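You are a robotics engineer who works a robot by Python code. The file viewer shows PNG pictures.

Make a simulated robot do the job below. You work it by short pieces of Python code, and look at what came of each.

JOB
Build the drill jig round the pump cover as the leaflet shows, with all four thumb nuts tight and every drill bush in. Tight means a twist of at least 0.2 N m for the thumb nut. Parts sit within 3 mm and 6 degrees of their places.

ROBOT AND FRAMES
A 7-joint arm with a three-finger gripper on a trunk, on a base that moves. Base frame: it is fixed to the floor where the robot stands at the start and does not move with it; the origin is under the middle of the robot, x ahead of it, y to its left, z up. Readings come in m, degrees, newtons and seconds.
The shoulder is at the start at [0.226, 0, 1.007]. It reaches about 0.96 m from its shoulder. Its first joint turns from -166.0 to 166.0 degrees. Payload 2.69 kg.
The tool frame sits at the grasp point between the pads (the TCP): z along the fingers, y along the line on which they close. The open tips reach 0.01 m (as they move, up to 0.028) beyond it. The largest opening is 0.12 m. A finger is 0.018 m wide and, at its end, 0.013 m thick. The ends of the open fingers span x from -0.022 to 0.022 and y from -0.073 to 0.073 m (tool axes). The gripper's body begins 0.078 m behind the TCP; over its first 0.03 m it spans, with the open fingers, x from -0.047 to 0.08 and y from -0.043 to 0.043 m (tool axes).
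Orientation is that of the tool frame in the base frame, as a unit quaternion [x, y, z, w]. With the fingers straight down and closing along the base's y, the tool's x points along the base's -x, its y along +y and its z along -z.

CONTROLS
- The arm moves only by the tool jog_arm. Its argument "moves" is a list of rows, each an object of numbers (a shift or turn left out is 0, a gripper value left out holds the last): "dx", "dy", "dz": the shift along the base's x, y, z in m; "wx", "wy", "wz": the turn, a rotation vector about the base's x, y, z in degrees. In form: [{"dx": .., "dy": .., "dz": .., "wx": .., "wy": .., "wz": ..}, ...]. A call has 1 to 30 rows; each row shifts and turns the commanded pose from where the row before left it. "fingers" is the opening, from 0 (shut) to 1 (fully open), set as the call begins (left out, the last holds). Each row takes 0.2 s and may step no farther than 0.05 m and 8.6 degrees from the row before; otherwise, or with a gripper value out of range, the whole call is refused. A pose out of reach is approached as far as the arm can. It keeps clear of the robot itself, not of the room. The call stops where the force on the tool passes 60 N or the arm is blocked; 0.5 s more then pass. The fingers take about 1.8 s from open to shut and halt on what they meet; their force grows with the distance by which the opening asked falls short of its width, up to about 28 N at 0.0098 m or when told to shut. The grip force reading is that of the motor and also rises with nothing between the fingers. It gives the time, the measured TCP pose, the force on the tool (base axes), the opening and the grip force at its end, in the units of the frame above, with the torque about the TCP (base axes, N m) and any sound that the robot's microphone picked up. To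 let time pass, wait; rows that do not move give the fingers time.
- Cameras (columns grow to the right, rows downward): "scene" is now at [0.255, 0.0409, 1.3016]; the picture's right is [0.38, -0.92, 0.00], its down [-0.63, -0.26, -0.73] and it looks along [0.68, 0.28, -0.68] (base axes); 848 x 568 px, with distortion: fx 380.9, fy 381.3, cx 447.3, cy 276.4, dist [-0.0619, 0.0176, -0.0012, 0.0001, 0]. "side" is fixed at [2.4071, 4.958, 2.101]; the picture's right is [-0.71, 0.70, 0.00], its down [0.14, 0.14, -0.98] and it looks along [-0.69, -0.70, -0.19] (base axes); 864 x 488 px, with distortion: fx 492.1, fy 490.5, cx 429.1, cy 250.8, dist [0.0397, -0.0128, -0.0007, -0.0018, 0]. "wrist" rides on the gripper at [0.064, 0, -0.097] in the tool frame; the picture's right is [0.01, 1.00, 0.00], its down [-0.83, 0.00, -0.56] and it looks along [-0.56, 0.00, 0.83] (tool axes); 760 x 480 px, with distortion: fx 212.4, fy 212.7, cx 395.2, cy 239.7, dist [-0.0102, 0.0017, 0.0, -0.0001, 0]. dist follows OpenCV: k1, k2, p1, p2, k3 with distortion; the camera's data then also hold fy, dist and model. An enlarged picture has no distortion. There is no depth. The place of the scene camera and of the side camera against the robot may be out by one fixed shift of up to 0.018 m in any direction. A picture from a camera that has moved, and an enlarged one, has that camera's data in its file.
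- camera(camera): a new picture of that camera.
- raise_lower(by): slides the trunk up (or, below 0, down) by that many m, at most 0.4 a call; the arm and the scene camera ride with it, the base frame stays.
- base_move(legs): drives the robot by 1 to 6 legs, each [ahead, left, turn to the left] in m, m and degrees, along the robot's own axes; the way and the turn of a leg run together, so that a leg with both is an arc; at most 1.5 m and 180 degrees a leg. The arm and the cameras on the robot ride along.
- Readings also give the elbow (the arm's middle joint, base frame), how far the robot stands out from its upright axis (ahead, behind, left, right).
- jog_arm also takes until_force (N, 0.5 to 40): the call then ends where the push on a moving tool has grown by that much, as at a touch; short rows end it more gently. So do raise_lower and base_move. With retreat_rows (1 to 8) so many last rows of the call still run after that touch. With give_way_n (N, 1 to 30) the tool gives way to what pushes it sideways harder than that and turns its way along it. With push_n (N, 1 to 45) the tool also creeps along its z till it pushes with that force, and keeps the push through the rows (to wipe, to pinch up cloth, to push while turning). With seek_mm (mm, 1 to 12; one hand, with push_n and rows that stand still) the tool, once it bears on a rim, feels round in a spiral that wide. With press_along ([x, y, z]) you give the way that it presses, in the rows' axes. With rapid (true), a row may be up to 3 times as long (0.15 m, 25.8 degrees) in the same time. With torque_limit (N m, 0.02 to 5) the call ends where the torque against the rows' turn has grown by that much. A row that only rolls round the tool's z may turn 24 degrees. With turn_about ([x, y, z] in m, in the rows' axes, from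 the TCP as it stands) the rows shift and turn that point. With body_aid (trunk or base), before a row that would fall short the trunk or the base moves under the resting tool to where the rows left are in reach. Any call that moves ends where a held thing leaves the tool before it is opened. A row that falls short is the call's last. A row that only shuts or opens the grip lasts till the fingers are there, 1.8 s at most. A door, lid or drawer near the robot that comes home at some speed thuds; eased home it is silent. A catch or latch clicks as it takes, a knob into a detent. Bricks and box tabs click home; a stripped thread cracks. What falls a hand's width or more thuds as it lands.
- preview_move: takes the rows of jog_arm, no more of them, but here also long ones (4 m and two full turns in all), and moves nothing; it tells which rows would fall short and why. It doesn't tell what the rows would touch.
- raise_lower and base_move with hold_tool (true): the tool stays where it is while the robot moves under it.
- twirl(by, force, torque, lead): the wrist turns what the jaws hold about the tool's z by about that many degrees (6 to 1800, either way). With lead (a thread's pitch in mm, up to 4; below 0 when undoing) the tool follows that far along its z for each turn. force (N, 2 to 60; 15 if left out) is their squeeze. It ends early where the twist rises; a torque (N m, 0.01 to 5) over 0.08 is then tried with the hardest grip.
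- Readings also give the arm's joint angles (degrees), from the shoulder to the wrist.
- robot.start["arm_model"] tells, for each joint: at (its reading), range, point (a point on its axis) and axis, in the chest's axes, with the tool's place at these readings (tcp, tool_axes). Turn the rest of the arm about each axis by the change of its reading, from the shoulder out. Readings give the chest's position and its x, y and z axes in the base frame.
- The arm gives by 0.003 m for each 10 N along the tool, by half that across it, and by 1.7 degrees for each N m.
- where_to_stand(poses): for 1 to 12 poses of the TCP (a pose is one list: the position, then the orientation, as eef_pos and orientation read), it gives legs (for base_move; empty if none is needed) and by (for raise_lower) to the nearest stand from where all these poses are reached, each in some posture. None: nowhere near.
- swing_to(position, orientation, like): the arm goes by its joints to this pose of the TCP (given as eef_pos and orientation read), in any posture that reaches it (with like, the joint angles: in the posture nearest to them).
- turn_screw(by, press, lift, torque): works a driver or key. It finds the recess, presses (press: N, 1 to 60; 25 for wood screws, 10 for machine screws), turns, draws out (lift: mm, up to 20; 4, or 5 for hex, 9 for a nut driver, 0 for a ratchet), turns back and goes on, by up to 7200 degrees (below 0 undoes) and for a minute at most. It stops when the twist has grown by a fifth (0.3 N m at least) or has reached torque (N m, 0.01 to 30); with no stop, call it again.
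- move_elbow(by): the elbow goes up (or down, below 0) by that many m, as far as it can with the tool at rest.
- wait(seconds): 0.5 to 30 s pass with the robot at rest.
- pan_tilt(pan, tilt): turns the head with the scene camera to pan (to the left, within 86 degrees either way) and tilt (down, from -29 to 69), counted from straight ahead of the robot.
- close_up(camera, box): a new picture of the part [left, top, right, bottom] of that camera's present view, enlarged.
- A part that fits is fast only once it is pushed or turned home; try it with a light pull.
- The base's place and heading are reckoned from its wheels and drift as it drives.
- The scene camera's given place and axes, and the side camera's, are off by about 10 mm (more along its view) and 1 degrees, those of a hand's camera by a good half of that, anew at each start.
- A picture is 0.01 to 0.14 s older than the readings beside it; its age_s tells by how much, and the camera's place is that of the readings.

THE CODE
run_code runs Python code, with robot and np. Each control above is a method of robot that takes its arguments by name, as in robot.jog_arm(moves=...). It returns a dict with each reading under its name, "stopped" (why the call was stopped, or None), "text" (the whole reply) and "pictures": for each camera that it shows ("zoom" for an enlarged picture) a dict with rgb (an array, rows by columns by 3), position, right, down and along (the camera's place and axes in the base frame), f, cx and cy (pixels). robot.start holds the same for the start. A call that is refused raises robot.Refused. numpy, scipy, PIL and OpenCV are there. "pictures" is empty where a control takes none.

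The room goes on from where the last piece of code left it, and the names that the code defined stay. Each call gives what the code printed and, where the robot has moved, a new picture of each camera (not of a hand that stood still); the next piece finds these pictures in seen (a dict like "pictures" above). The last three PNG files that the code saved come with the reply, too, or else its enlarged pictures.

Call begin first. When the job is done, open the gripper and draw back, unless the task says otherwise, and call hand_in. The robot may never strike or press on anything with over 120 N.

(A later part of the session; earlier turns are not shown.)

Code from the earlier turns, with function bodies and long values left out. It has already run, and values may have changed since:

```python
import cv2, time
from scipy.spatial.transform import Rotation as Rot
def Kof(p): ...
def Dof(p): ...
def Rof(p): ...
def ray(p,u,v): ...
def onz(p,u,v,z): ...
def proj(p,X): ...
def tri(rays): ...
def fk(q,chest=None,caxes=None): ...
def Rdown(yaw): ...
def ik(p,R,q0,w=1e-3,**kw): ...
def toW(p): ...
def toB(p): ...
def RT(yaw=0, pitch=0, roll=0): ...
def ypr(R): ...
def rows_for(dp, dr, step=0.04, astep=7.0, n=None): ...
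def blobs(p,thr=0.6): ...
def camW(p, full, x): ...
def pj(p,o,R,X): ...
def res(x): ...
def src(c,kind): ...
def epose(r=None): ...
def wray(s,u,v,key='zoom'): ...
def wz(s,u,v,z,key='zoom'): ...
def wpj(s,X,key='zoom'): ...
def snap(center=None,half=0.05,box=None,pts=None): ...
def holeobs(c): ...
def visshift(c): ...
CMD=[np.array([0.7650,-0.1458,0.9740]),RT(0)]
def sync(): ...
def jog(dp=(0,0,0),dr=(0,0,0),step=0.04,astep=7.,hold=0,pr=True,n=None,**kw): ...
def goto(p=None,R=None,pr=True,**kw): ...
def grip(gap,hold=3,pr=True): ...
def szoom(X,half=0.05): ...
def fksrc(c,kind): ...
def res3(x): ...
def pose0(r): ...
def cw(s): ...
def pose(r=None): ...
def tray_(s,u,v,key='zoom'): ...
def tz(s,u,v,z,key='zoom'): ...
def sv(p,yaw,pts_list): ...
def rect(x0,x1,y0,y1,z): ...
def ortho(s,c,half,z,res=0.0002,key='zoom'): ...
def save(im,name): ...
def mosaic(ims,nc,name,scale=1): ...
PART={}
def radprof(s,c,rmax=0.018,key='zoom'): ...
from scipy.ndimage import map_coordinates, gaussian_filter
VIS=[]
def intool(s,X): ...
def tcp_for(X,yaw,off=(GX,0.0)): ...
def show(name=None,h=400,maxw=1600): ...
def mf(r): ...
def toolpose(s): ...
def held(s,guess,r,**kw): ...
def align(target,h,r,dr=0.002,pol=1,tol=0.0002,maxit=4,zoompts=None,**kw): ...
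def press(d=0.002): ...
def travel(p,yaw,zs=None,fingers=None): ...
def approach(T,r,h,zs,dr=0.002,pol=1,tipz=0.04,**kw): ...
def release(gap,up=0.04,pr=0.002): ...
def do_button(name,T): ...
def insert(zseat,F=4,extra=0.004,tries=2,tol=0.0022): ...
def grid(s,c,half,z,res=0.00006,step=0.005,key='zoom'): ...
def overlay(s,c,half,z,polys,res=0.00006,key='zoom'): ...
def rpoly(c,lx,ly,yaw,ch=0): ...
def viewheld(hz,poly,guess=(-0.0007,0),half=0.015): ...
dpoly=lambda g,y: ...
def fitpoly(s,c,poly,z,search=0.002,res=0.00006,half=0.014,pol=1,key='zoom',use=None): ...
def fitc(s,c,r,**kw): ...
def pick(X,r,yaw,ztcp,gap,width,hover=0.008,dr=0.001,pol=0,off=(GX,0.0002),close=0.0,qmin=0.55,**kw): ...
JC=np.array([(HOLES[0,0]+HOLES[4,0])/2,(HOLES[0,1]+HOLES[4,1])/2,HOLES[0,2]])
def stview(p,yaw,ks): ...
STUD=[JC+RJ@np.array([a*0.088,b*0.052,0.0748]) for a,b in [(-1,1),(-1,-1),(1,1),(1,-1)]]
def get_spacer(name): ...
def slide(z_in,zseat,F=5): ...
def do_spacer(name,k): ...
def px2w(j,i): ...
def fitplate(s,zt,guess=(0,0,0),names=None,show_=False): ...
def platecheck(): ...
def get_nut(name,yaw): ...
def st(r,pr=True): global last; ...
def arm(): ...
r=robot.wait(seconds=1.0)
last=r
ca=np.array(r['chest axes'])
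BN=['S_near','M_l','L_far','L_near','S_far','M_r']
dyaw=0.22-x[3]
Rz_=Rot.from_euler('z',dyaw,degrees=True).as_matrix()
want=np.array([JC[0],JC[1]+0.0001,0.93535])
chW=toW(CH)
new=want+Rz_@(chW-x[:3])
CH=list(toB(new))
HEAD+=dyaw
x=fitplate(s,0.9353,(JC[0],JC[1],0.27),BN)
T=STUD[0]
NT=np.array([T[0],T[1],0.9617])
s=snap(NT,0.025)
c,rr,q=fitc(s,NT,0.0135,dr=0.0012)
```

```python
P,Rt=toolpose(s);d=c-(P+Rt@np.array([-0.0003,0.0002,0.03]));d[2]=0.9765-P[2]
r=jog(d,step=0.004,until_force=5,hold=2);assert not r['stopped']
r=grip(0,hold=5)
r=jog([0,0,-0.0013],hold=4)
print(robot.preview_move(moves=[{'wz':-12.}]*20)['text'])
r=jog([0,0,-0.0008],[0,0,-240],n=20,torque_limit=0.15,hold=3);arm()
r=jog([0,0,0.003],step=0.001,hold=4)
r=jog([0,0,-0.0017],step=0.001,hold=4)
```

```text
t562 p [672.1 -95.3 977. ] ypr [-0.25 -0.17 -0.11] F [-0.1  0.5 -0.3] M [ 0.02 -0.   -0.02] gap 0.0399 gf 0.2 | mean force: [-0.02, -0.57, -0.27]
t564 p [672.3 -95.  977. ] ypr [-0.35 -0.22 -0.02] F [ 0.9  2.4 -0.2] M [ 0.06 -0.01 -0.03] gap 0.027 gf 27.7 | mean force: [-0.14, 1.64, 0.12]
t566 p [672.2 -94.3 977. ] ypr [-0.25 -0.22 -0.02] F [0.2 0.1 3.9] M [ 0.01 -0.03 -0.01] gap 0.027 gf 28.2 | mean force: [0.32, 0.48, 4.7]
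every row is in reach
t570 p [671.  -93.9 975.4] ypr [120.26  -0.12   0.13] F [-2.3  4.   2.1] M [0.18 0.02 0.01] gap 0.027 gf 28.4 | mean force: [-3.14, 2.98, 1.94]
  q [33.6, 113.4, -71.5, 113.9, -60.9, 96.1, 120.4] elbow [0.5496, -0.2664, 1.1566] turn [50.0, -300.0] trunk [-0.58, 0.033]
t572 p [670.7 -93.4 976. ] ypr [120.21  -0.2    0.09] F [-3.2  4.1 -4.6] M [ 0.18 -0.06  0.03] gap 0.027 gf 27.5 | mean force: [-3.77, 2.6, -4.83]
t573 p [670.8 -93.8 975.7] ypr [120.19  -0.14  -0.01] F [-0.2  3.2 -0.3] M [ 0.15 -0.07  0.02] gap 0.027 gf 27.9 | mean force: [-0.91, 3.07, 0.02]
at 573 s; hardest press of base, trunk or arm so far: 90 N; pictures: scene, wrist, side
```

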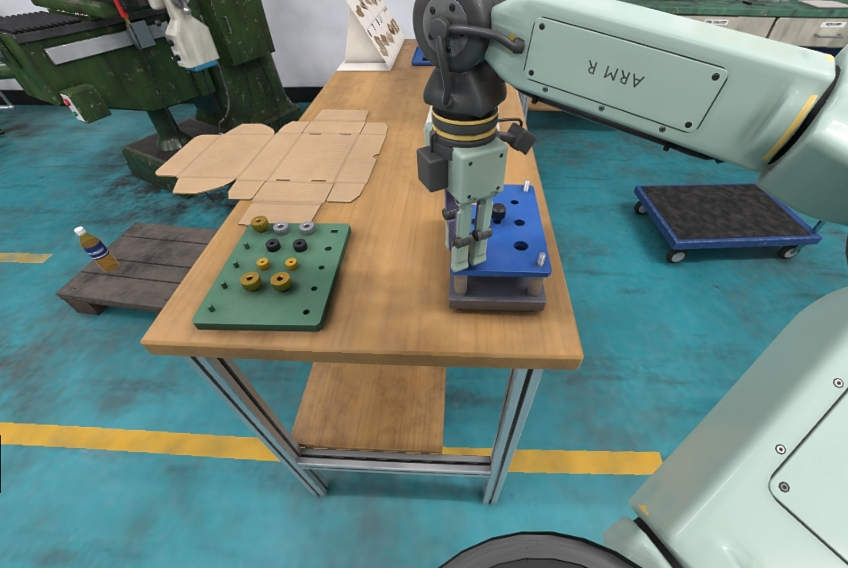

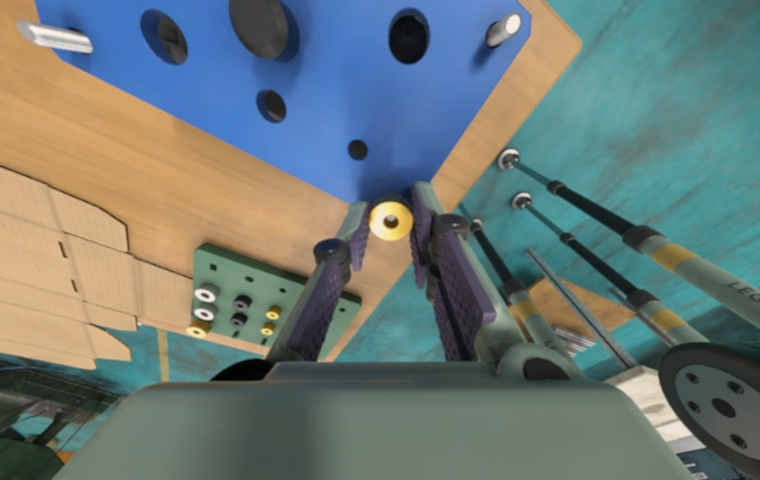

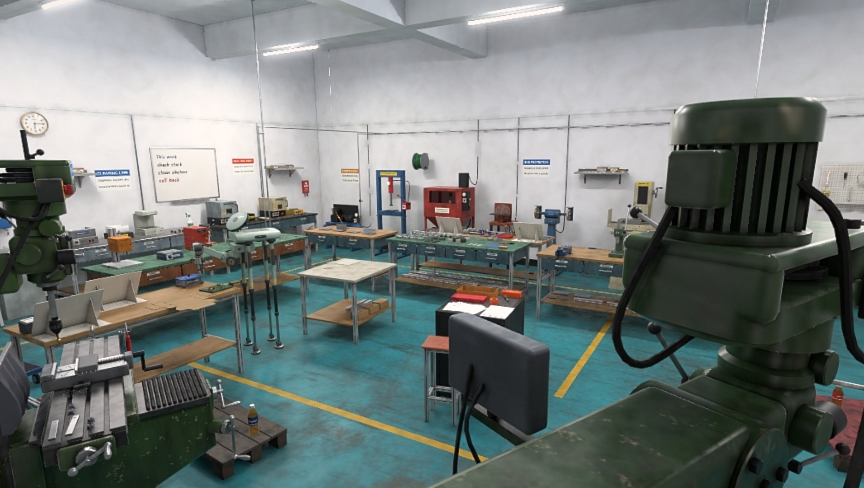

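```python
grip(0.036,hold=3,pr=False)
jog([-0.0001,0.0002,0],[0,0,200],n=14,hold=2);arm()
r=robot.twirl(by=1080,force=15,torque=0.3,lead=1.25);st(r);print(r['text']);sync()
s=snap(NT,0.025);VIS.append(s['zoom']['rgb']);VIS.append(szoom(NT+[0,0,-0.02],0.03)['rgb']);show()
```

```text
t578 p [671.8 -94.5 976.7] ypr [-40.03   0.04  -0.08] F [ 0.1 -0.   0.8] M [-0.   -0.01  0.05] gap 0.0363 gf 0.0 | mean force: [0.06, 0.19, -0.33]
  q [30.7, 106.2, -67.3, 113.7, -65.4, 103.2, -75.9] elbow [0.5756, -0.2646, 1.116] turn [250.0, -100.0] trunk [-0.58, 0.033]
t636 p [671.2 -94.2 971.8] ypr [139.21  -0.67  -0.25] F [-0.2 -1.  -0.3] M [ 0.    0.   -0.02] gap 0.0411 gf 0.1 | mean force: [0.08, -0.04, 0.04] / fingers rolled: 1080.0 / strokes: 7
t: 635.6
eef_pos: [0.6756, 0.0706, 0.9718]
orientation: [0.972, -0.233, -0.006, -0.003]
force: [0.0, -1.0, -0.3]
mean force: [0.08, -0.04, 0.04]
moment: [0.0, 0.0, -0.02]
finger_gap: 0.0411
grip_force: 0.1
joint angles: [36.7, 121.8, -76.4, 114.1, -55.1, 87.8, 96.4]
elbow: [0.5224, -0.2595, 1.1997]
trunk travel left (down, up): [-0.579, 0.034]
robot x, y, heading: [0.0755, -0.0143, -11.6]
stands out: [0.661, 0.306, 0.306, 0.306]
chest position: [0.1979, -0.0392, 1.0024]
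chest axes: [[0.9803, -0.1976, 0.0], [0.1976, 0.9803, 0.0], [0.0, 0.0, 1.0]]
head pan, tilt: [26.9, 45.0]
hardest press of base, trunk or arm so far: 90 N
stops so far: 1
fingers rolled: 1080.0
strokes: 7
at 636 s; hardest press of base, trunk or arm so far: 90 N; pictures: scene, wrist, side, v41.png
```

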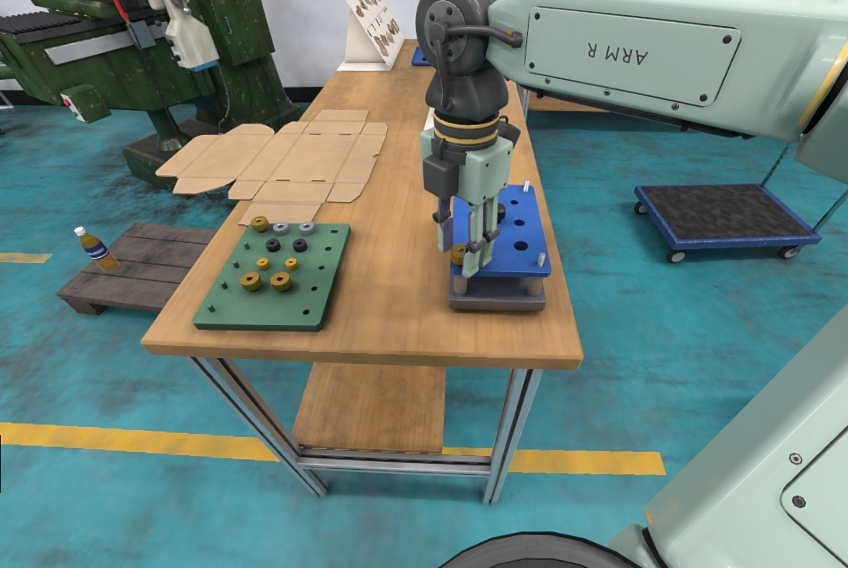

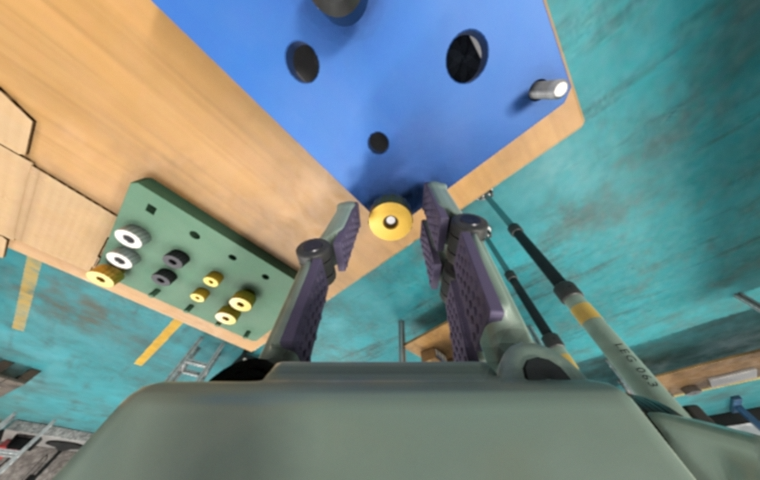

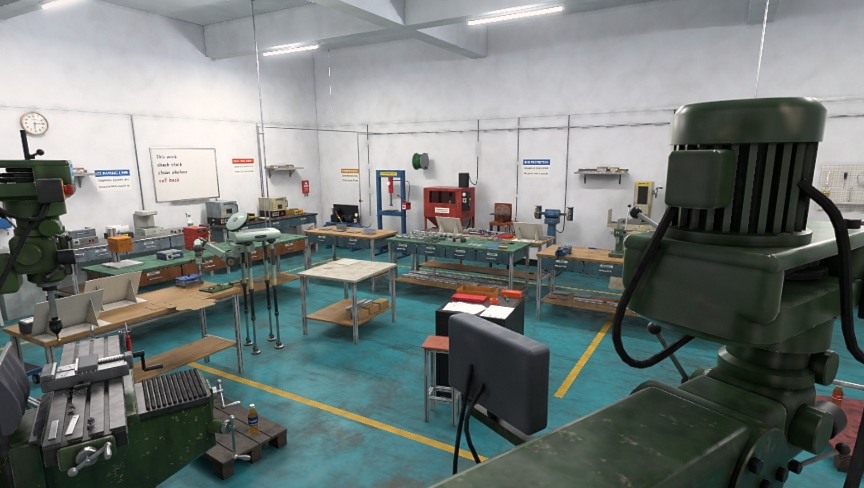

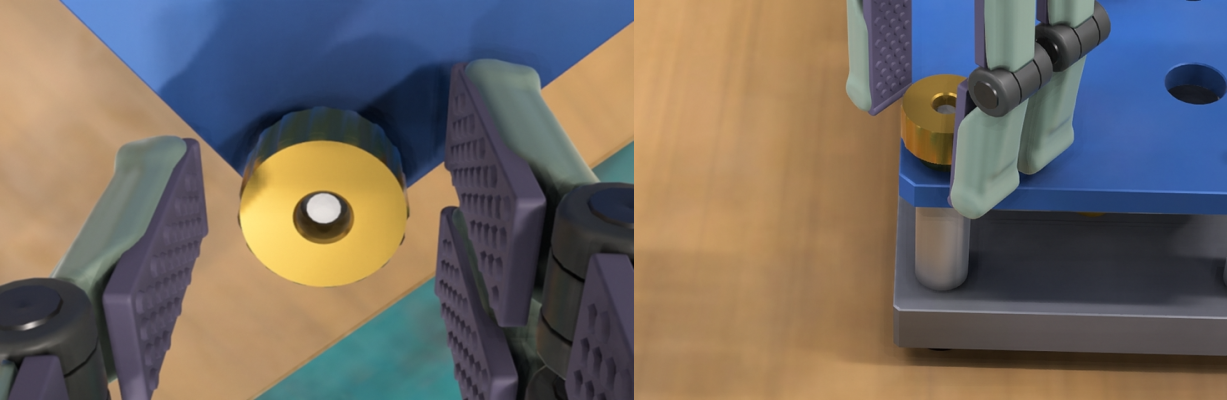

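```python
p=CMD[0].copy()
goto(p,RT(-130),hold=0,pr=False);goto(p,RT(-40),hold=1);arm()
if last['joint angles'][1]>108:
    st(robot.move_elbow(by=-(last['joint angles'][1]-105)*0.0055));arm()
sync()
goto([0.6716,-0.0943,0.972],RT(-40),hold=3)
r=robot.twirl(by=900,force=15,torque=0.35,lead=1.25);st(r);arm();sync()
s=snap(NT,0.025);VIS.append(s['zoom']['rgb']);VIS.append(szoom(NT+[0,0,-0.02],0.03)['rgb']);show()
```

```text
t642 p [670.8 -93.8 971.2] ypr [-39.55  -0.     0.06] F [-0.1  0.3 -0.3] M [ 0.    0.02 -0.01] gap 0.0411 gf 0.1 | 
  q [31.0, 106.1, -67.9, 114.5, -65.7, 102.3, -76.2] elbow [0.5667, -0.2655, 1.1147] turn [250.0, -100.0] trunk [-0.579, 0.034]
t642 p [672.2 -93.6 972.4] ypr [-40.12  -0.01   0.13] F [-0.1 -0.1 -0.1] M [-0.01 -0.01  0.02] gap 0.0411 gf 0.0 | mean force: [-0.01, -0.21, 0.19]
t658 p [671.1 -94.5 972.9] ypr [164.53   0.27  -0.31] F [-0.1  0.3 -0.9] M [-0.02 -0.01 -0.01] gap 0.0411 gf 0.1 | mean force: [0.11, 0.1, -0.25] / fingers rolled: 133.0 / strokes: 3 / stopped: it turns too hard, or the strokes slip, at about 0.31 N m
  q [36.4, 120.3, -75.3, 114.6, -56.8, 89.0, 72.4] elbow [0.5266, -0.2636, 1.194] turn None trunk [-0.58, 0.033]
at 658 s; hardest press of base, trunk or arm so far: 90 N; pictures: scene, wrist, side, v42.png
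```

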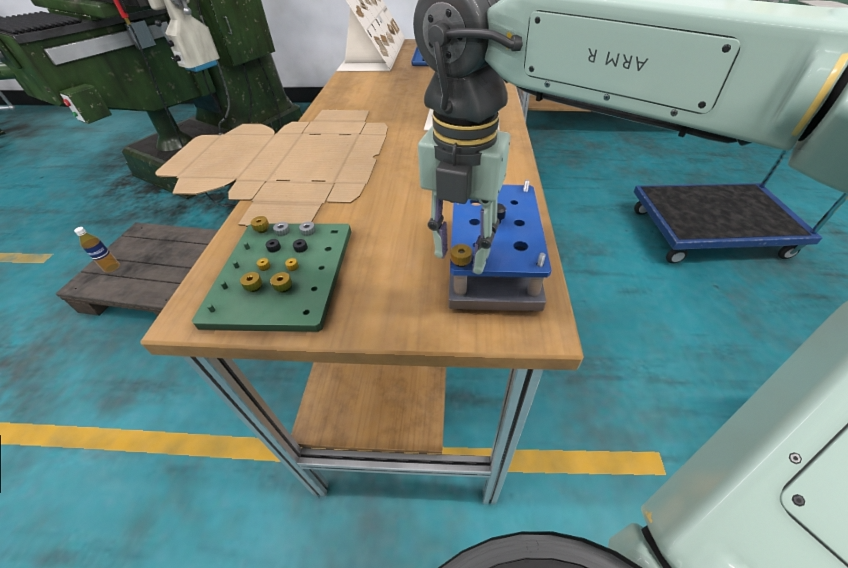

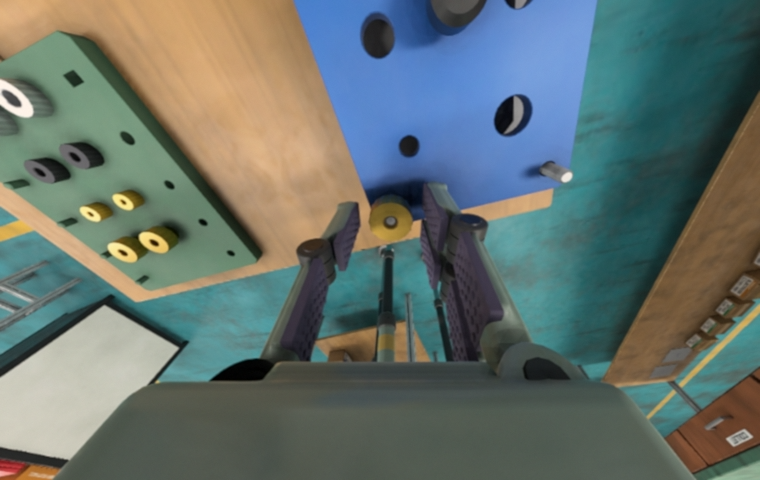

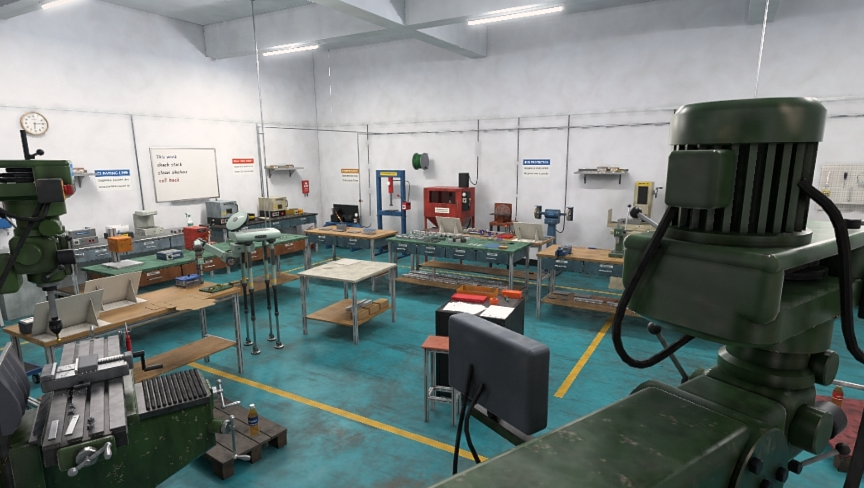

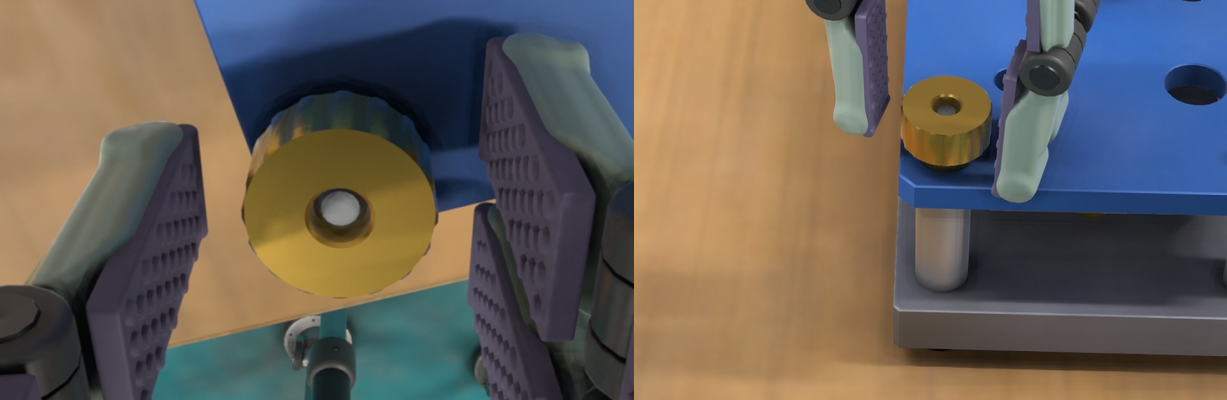

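```python
def nut_height(k,s=None):
    T=STUD[k]
    s=s or snap(T,0.02)
    cs,rr,q=fitc(s,T,0.0028,dr=0.0012)
    cn,rn,qn=fitc(s,T+[0,0,0.0015],0.0135,dr=0.0012)
    o,_=cw(s);d=cn-o
    t=np.dot(cs[:2]-o[:2],d[:2])/np.dot(d[:2],d[:2]);z=(o+t*d)[2]
    print(' nut %d top over stud top %.2f mm (q %.2f %.2f, dia %.1f %.1f)'%(k,(z-T[2])*1000,q,qn,rr*2000,rn*2000))
    return z-T[2]
nut_height(0,s)
p=CMD[0].copy()
goto([0.6716,-0.0943,0.971],RT(-110),hold=0,pr=False);goto(R=RT(-60),hold=2);arm()
def mz(n=4):
    v=[]
    for i in range(n): v.append(st(robot.wait(seconds=0.5),False)['moment'][2])
    return np.mean(v)
grip(0,hold=5)
m0=mz();print('m0',m0)
for i in range(6):
    r=jog(dr=[0,0,-0.6],n=1,hold=3,pr=False);print(i,ypr(pose()[1])[0].round(2),r['moment'][2],mf(r).round(1))
    if r['moment'][2]-m0>0.36: break
print('held twist',mz()-m0)
show(h=300)
```

```text
nut 0 top over stud top 2.77 mm (q 0.96 0.71, dia 5.6 27.3)
t664 p [671.  -94.1 970.9] ypr [-59.92   0.16   0.21] F [-0.5 -0.2 -0.3] M [ 0.02 -0.01  0.04] gap 0.0411 gf 0.1 | mean force: [-0.43, 0.29, 0.15]
  q [30.8, 105.0, -67.5, 114.7, -66.4, 102.9, -55.5] elbow [0.5736, -0.2663, 1.1124] turn [230.0, -120.0] trunk [-0.58, 0.033]
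t666 p [671.1 -94.8 971.3] ypr [-60.12   0.06   0.21] F [-1.3 -0.8  0. ] M [-0.02  0.07  0.  ] gap 0.0269 gf 27.6 | mean force: [-1.04, -1.02, 0.02]
m0 0.0025000000000000005
0 -60.32 0.18 [-1.6 -0.6 -0.1]
1 -60.9 0.14 [-3.3 -0.8  0.2]
2 -61.7 0.14 [-3.  -0.8 -0.4]
3 -62.3 0.14 [-2.6 -1.1 -0.2]
4 -63.0 0.2 [-2.7 -0.4  0.2]
5 -63.2 0.1 [-3.2 -1.  -0.3]
held twist 0.1225
at 675 s; hardest press of base, trunk or arm so far: 90 N; pictures: scene, wrist, side, v43.png
```

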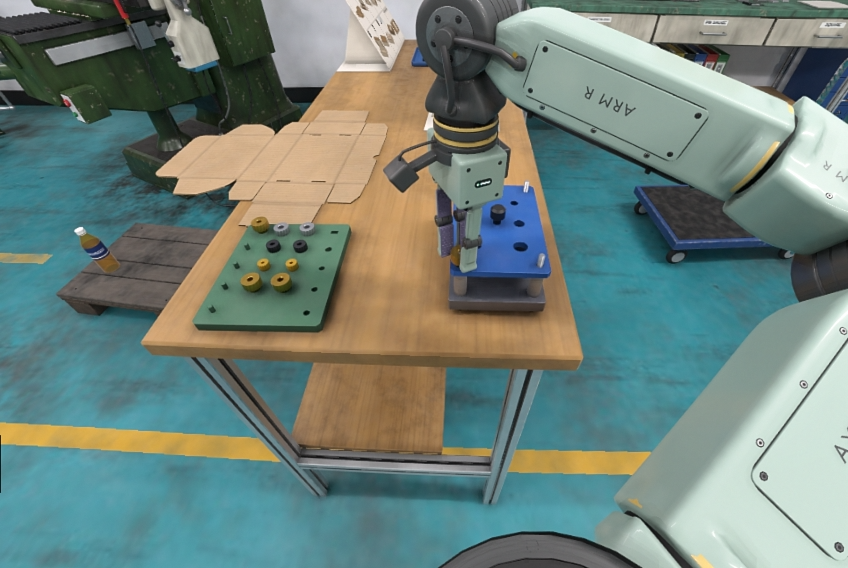

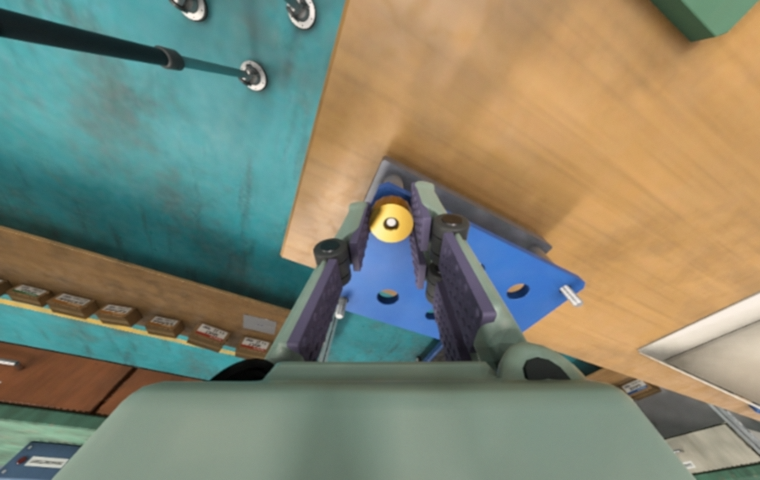

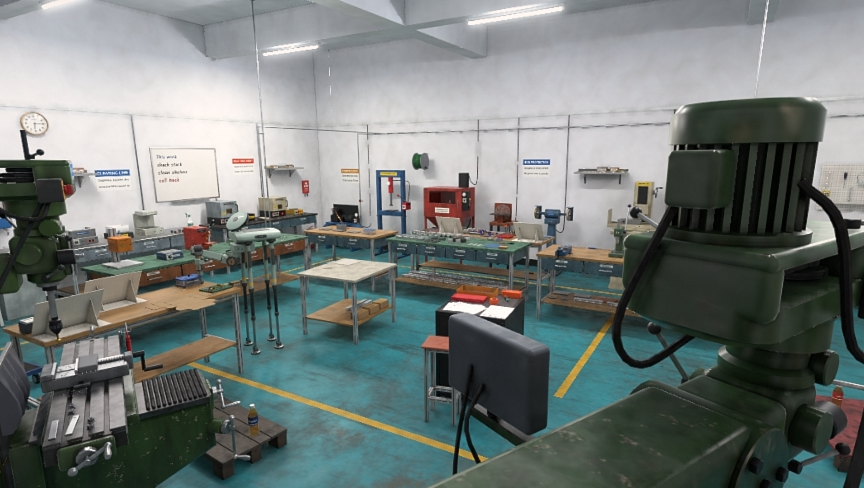

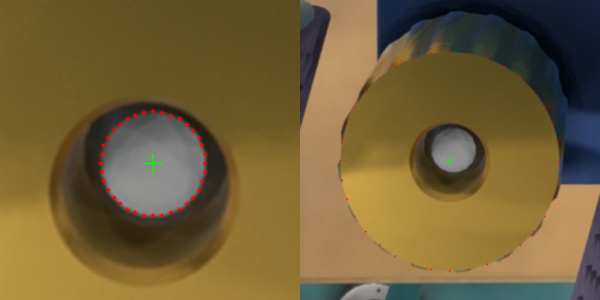

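```python
def nutview(k):
    T=STUD[k]+[0,0,0.002];s=snap(T,0.02);VIS.append(ortho(s,T,0.019,T[2],0.0001));return s
nutview(0)
for i in range(8):
    r=jog(dr=[0,0,-4],n=2,hold=1,pr=False);print(i,ypr(pose()[1])[0].round(2),r['moment'][2],toW(r['force']).round(1),r['finger_gap'])
    if i%3==1: nutview(0)
    if r['moment'][2]-m0>0.4: break
print('held twist',mz()-m0)
show(h=380)
```

```text
0 -67.24 0.21 [-2.5 -1.4  0.4] 0.0272
1 -71.25 0.24 [-2.8 -1.4 -0.4] 0.0272
2 -75.5 0.16 [-1.3 -1.1  0. ] 0.0272
3 -79.21 0.18 [ 0.  -0.7  0. ] 0.0268
4 -83.09 0.3 [-0.   0.8  0.3] 0.0268
5 -87.23 0.32 [-0.2 -0.5  0.2] 0.0268
6 -91.1 0.34 [-0.4 -0.1 -0.1] 0.0268
7 -94.97 0.37 [-2.8  0.   0.5] 0.0268
held twist 0.12000000000000001
at 683 s; hardest press of base, trunk or arm so far: 90 N; pictures: scene, wrist, side, v44.png
```

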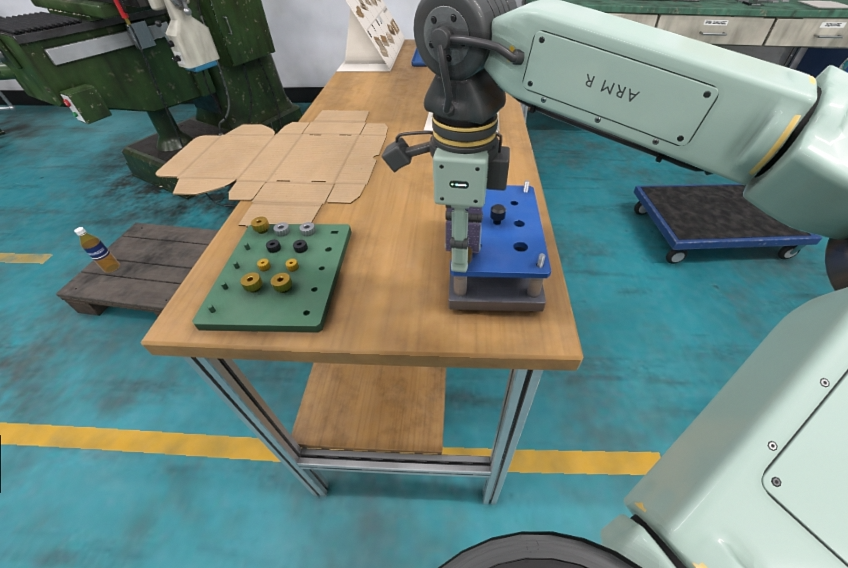

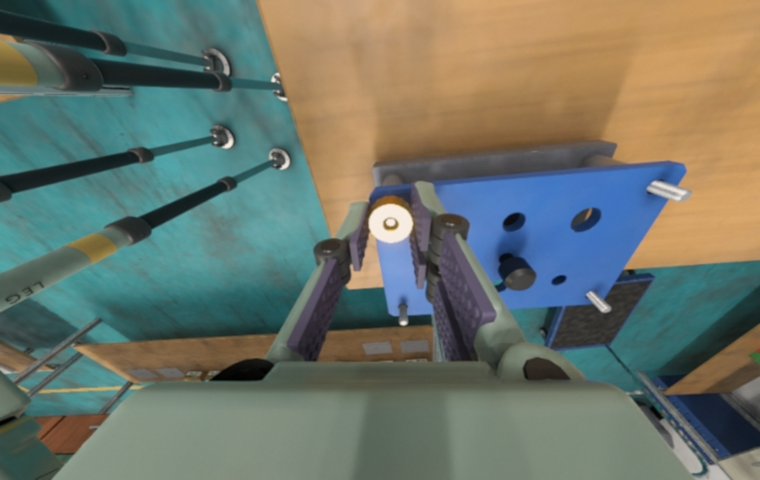

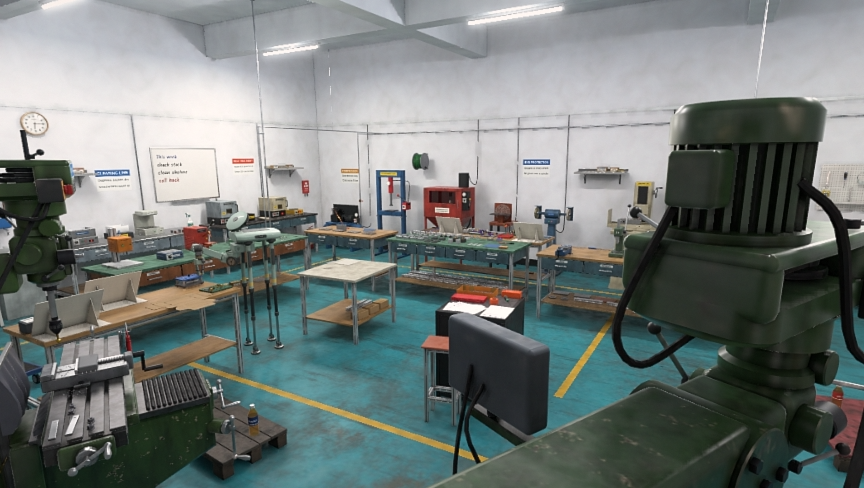

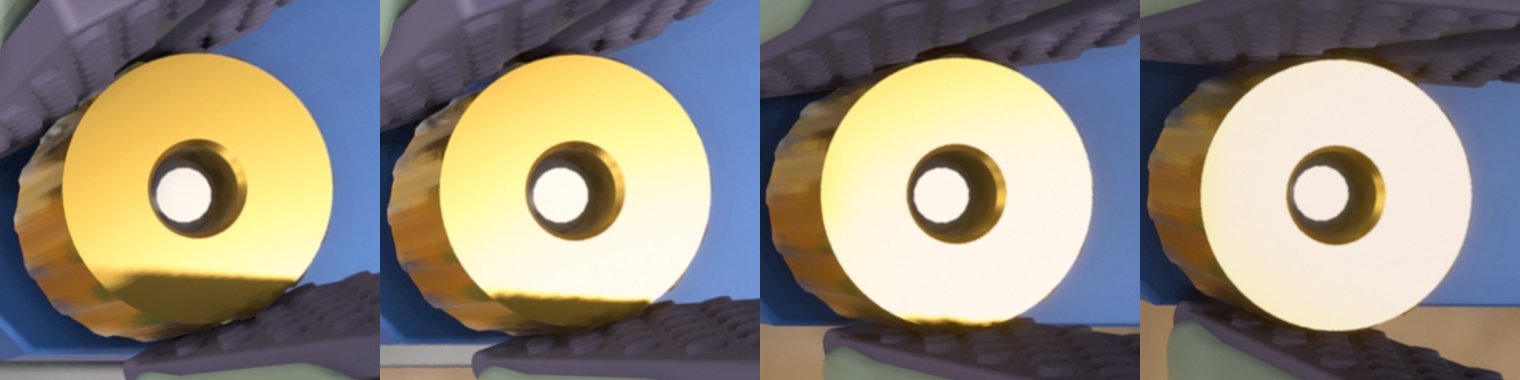

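```python
def knurl(k):
    T=STUD[k]+[0,0,0.002]
    s=snap(T,0.02)
    c,rr,q=fitc(s,T,0.0135,dr=0.0012,show=False)
    # unroll the camera-facing side of the head
    o,R=cw(s);a0=np.degrees(np.arctan2(o[1]-c[1],o[0]-c[0]));a0=round(a0/10)*10
    A=np.radians(a0+np.arange(-50,50,0.125));Z=np.arange(0.001,-0.017,-0.00015)
    X=np.stack([np.broadcast_to(c[0]+0.0138*np.cos(A),(len(Z),len(A))),np.broadcast_to(c[1]+0.0138*np.sin(A),(len(Z),len(A))),np.broadcast_to(c[2]+Z[:,None],(len(Z),len(A)))],-1)
    uv=wpj(s,X.reshape(-1,3)).reshape(len(Z),len(A),2).astype(np.float32)
    return cv2.remap(s['zoom']['rgb'],uv[...,0],uv[...,1],cv2.INTER_CUBIC)
def kshift(a,b,maxd=7.4):
    f=lambda im:(lambda g:g-gaussian_filter(g,40))(im[20:80].astype(float).sum(2).mean(0))
    x,y=f(a),f(b);n=int(maxd/0.125)
    cc=[np.corrcoef(x[n:-n],y[n+d:len(y)-n+d])[0,1] for d in range(-n,n+1)]
    return (np.argmax(cc)-n)*0.125,max(cc)
grip(0.038,hold=3,pr=False);jog(dr=[0,0,5],hold=3,pr=False)
KS=[knurl(0)]
for trial in range(2):
    grip(0,hold=5,pr=False)
    r=jog(dr=[0,0,-6],n=3,pr=False);print(r['moment'][2],r['finger_gap'])
    grip(0.038,hold=3,pr=False);jog(dr=[0,0,6],hold=3,pr=False)
    KS.append(knurl(0));print('shift',kshift(KS[-2],KS[-1]))
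save(np.vstack(KS),'kn.png')
```

```text
0.39 0.0267
shift (np.float64(-0.875), np.float64(0.9540751597687596))
0.33 0.0267
shift (np.float64(-0.5), np.float64(0.9942174170954654))
at 696 s; hardest press of base, trunk or arm so far: 90 N; pictures: scene, wrist, side, kn.png
```

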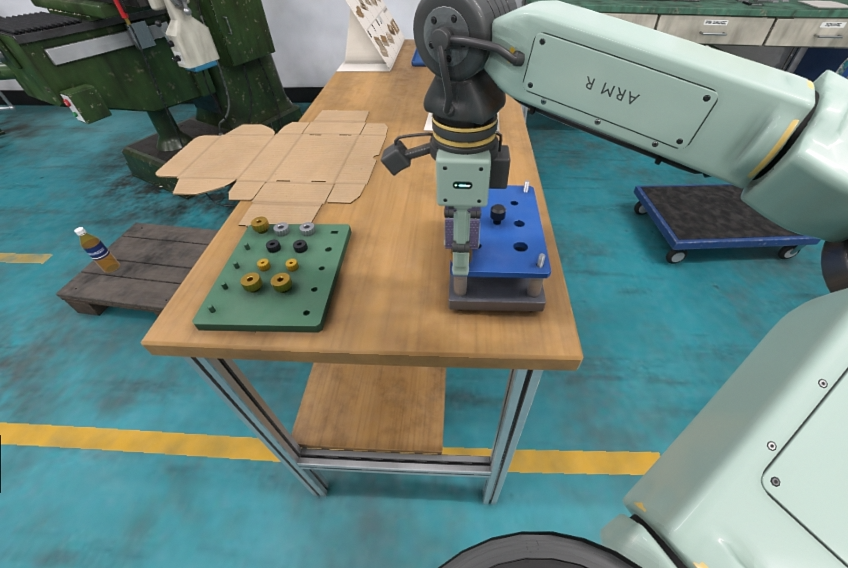

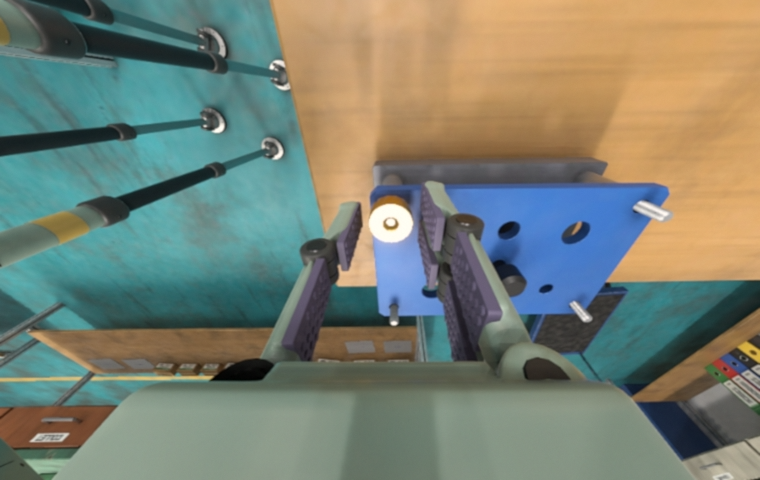

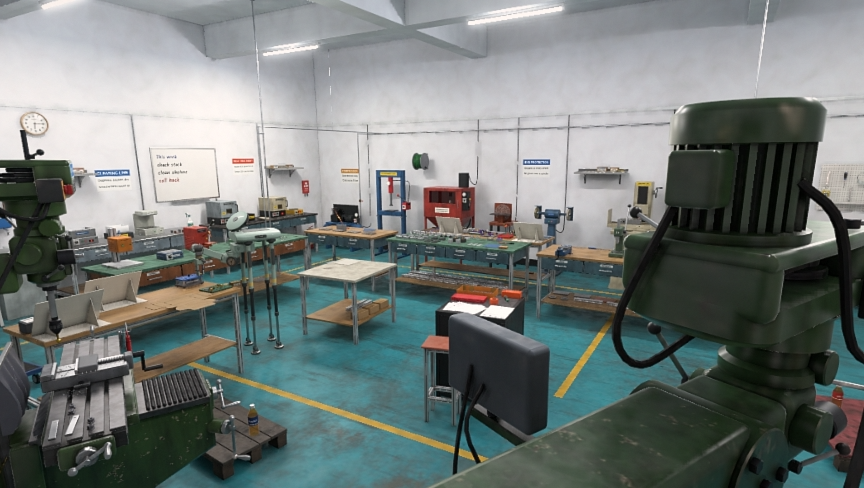

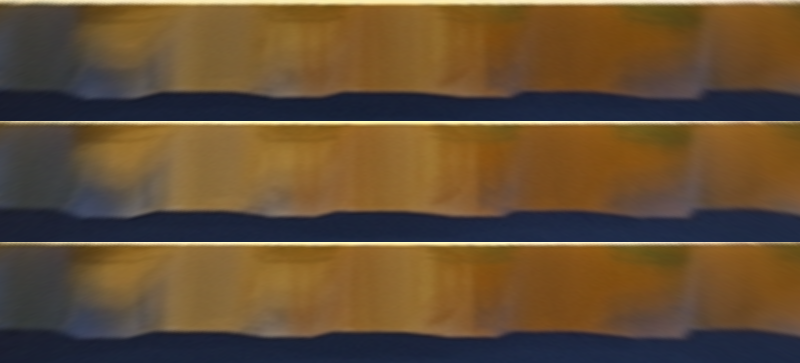

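```python
ZSAFE=1.015
def get_nut(name,yaw):
    X=PART[name].copy();X[2]=0.8866
    h,s=pick(X,0.0135,yaw,0.9012,0.036,0.027,dr=0.0014,off=(-0.0003,0.0002),qmin=0.45)
    r=jog([0,0,0.024],step=0.003,hold=3,pr=False)
    s=snap(CMD[0]+[0,0,-0.02],0.025)
    h2,rr2,q2=held(s,h,0.0135,dr=0.0009);print(' held outer',h2*1000,rr2*2000,q2)
    return h2 if q2>0.45 else h
def set_nut(h,k,yaw=0):
    T=STUD[k]
    travel(tcp_for(T,yaw,h),yaw)
    s=approach(T,0.0028,h,[1.038,1.03,0.995],dr=0.0016,pol=0,tipz=0.035)
    ok=insert(0.9772,extra=0.004)
    arm()
    return ok
try:
    jog([0,0,0.035],step=0.01,pr=False)
    h=get_nut('nut2',-90);arm()
    ok=set_nut(h,3)
    VIS.append(szoom(STUD[3],0.04)['rgb'])
finally: show(h=260)
```

```text
pick [679.  169.3 886.6] dia 27.1 q 0.72 d [-1.69 -0.99]
t703 p [678.9 170.  899.9] ypr [-90.36  -0.17  -0.07] F [ 0.2  0.7 -0.3] M [0.02 0.07 0.01] gap 0.0355 gf 0.1 | mean force: [-0.26, -0.02, 0.25]
t705 p [678.9 170.  899.9] ypr [-90.36  -0.17  -0.07] F [-0.  -0.2  0.8] M [-0.03  0.01  0.02] gap 0.0272 gf 27.2 | mean force: [-0.09, 0.09, 0.15]
 held [-0.42  0.06 13.31] dia 26.9 q 0.78
 held outer [-0.4205  0.0264 13.3126] 26.82467322612564 0.7416666666666667
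  q [-10.0, 108.8, -83.3, 97.4, -70.4, 94.0, -5.5] elbow [0.6381, -0.032, 1.1269] turn [180.0, -170.0] trunk [-0.58, 0.033]
 align [ 847.6 -196.9  954.2] dia 5.5 q 0.92 d [0.52 0.6 ]
 align [ 847.7 -196.7  954.2] dia 5.5 q 0.93 d [-0.98 -0.38]
t720 p [ 847.4 -197.1  976.1] ypr [-0.1   0.11  0.14] F [ 1.2  0.7 -0.1] M [-0.07  0.01  0.01] gap 0.0266 gf 27.9 | stopped in row 22: the force on the tool changed by as much as was asked; the commanded pose now lies on the row's line, as far along as the tool got
 insert z 976.1 want 977.2 True
  q [20.6, 105.0, -77.1, 74.5, -78.3, 106.1, -147.7] elbow [0.6071, -0.2114, 1.1084] turn [320.0, -20.0] trunk [-0.582, 0.032]
at 720 s; hardest press of base, trunk or arm so far: 90 N; pictures: scene, wrist, side, v45.png
```

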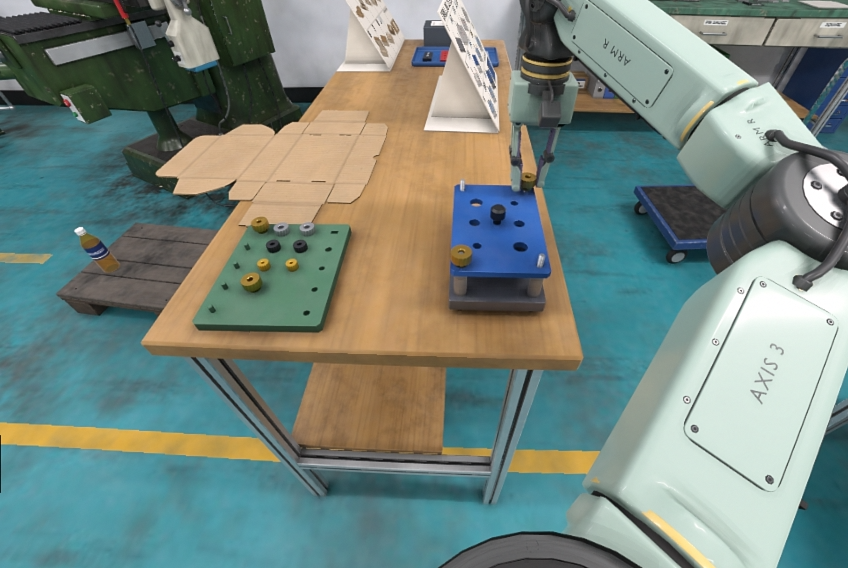

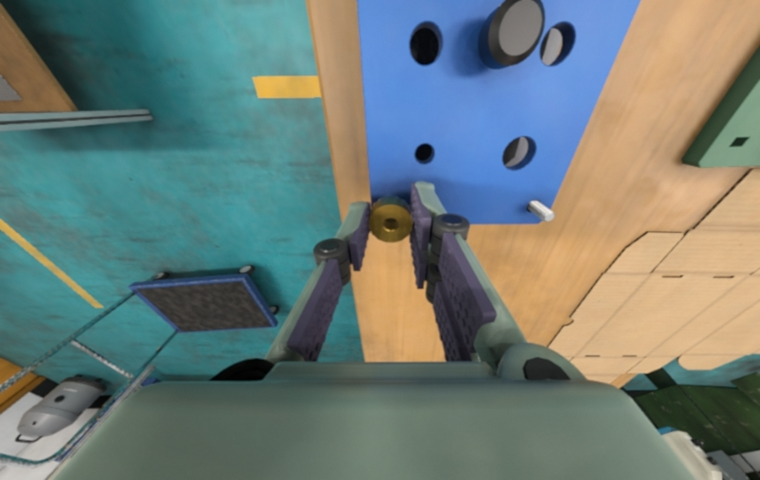

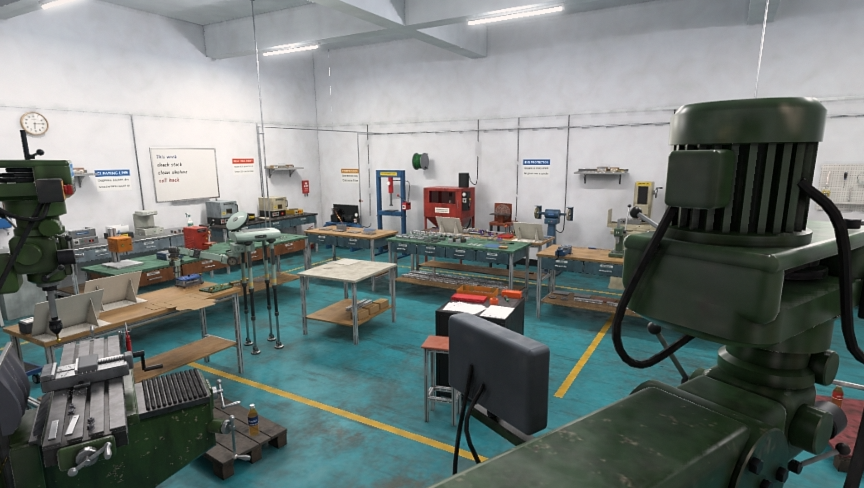

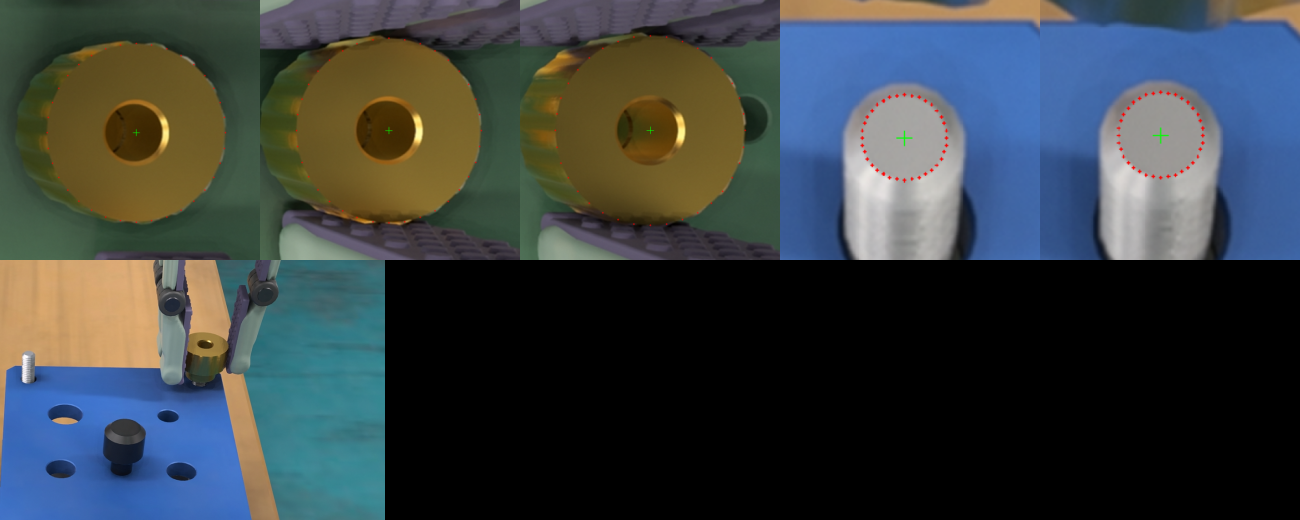

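```python
def yaw_now():
    y=ypr(pose()[1])[0]
    return y-360 if y>60 else y
def run_down(k,ang=240,first=True,maxs=9):
    if first: jog([0,0,-0.0012],hold=3,pr=False)
    tot=0
    for i in range(maxs):
        y0=yaw_now()
        r=jog([0,0,-0.00125*ang/360],[0,0,-ang],n=int(ang/12),torque_limit=0.22,hold=3,pr=False)
        tot+=y0-yaw_now()
        print('  stroke',i,'total %.0f'%tot,'z %.1f'%(pose()[0][2]*1000),'F',mf(r).round(1),'Mz',r['moment'][2],'q12',r['joint angles'][:2])
        if r['stopped']:
            if 'torque' in r['stopped'] or 'twist' in r['stopped']: return True
            raise RuntimeError(r['stopped'])
        F=mf(r)
        if first and i==0:
            r=jog([0,0,0.003],step=0.001,hold=4,pr=False);print('  pull',mf(r).round(1))
            caught=mf(r)[2]<-2.5
            jog([0,0,-0.0018],step=0.001,hold=1,pr=False)
            if not caught: raise RuntimeError('not caught')
        grip(0.036,hold=2,pr=False)
        jog([0,0,0],[0,0,ang],n=int(ang/16),hold=1,pr=False)
        r=grip(0,hold=4,pr=False)
        assert abs(r['finger_gap']-0.027)<0.002
    return False
def tighten(k):
    # back to a handy turn, then full-grip twists until the nut stops following
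    grip(0.038,hold=2,pr=False)
    y=yaw_now();jog(dr=[0,0,-80-y],astep=14,hold=1,pr=False)
    goto(R=RT(-80),hold=3,pr=False)
    T=STUD[k]+[0,0,0.0025]
    s=snap(T,0.02);c,rr,q=fitc(s,T,0.0135,dr=0.0015,show=False)
    P,Rt=toolpose(s);d=c-(P+Rt@np.array([-0.0003,0.0002,0.014]));d[2]=0.971-P[2];print('  recentre',(d*1000).round(1),q)
    if q>0.45 and np.linalg.norm(d[:2])<0.003: jog(d,step=0.002,hold=2,pr=False)
    grip(0,hold=4,pr=False)
    M=[]
    for i in range(4):
        r=jog(dr=[0,0,-8],n=3,pr=False);M.append(r['moment'][2])
    print('  twist',M)
    grip(0.038,hold=2,pr=False);jog(dr=[0,0,22],hold=3,pr=False)
    K0=knurl(k)
    for trial in range(4):
        grip(0,hold=4,pr=False)
        r=jog(dr=[0,0,-7],n=3,pr=False);m=r['moment'][2]
        grip(0.038,hold=2,pr=False);jog(dr=[0,0,7],hold=3,pr=False)
        K1=knurl(k);sh=kshift(K0,K1,10);K0=K1;print('  test twist',m,'nut moved',sh)
        if m>0.28 and abs(sh[0])<2: break
    nut_height(k)
    jog([0,0,0.035],step=0.01,pr=False)
try:
    if run_down(3): tighten(3)
    VIS.append(szoom(STUD[3],0.04)['rgb'])
finally: show(h=300)
```

```text
stroke 0 total 240 z 974.6 F [4.1 1.  1.4] Mz 0.04 q12 [22.0, 114.5]
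  pull [ 3.   0.7 -5.3]
  stroke 1 total 481 z 975.0 F [-0.6  0.2 -0.1] Mz -0.02 q12 [21.7, 115.3]
  stroke 2 total 721 z 976.1 F [4.  0.7 0.4] Mz 0.02 q12 [22.0, 114.8]
  stroke 3 total 961 z 975.5 F [ 3.7  0.4 -0.1] Mz 0.01 q12 [21.9, 115.0]
  stroke 4 total 1201 z 974.9 F [3.7 0.4 0.1] Mz 0.02 q12 [21.8, 115.9]
  stroke 5 total 1441 z 976.5 F [ 0.1  0.  -0.2] Mz 0.01 q12 [21.7, 114.8]
t791 p [ 847.7 -197.4  975.9] ypr [-21.53   0.04   0.03] F [ 1.1 -0.8  0.5] M [-0.01  0.01 -0.15] gap 0.0269 gf 27.9 | stopped in row 3: the torque grew by the amount asked; the commanded pose is now the measured one
t791 p [ 847.7 -197.4  975.9] ypr [-21.53   0.04   0.03] F [ 1.1 -0.8  0.5] M [-0.01  0.01 -0.15] gap 0.0269 gf 27.9 | stopped in row 3: the torque grew by the amount asked; the commanded pose is now the measured one
  stroke 6 total 1462 z 975.9 F [ 1.1 -0.8  0.5] Mz -0.15 q12 [21.1, 106.9]
  recentre [-0.  -0.1 -4.8] 1.0
  twist [0.24, 0.25, 0.32, 0.3]
  test twist 0.27 nut moved (np.float64(-0.625), np.float64(0.982231525604857))
  test twist 0.24 nut moved (np.float64(-0.375), np.float64(0.9913155793312829))
  test twist 0.24 nut moved (np.float64(-0.5), np.float64(0.9880347443591831))
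  test twist 0.24 nut moved (np.float64(-0.5), np.float64(0.9935884098415888))
 nut 3 top over stud top 2.85 mm (q 1.00 1.00, dia 5.6 27.3)
at 824 s; hardest press of base, trunk or arm so far: 90 N; pictures: scene, wrist, side, v46.png
```

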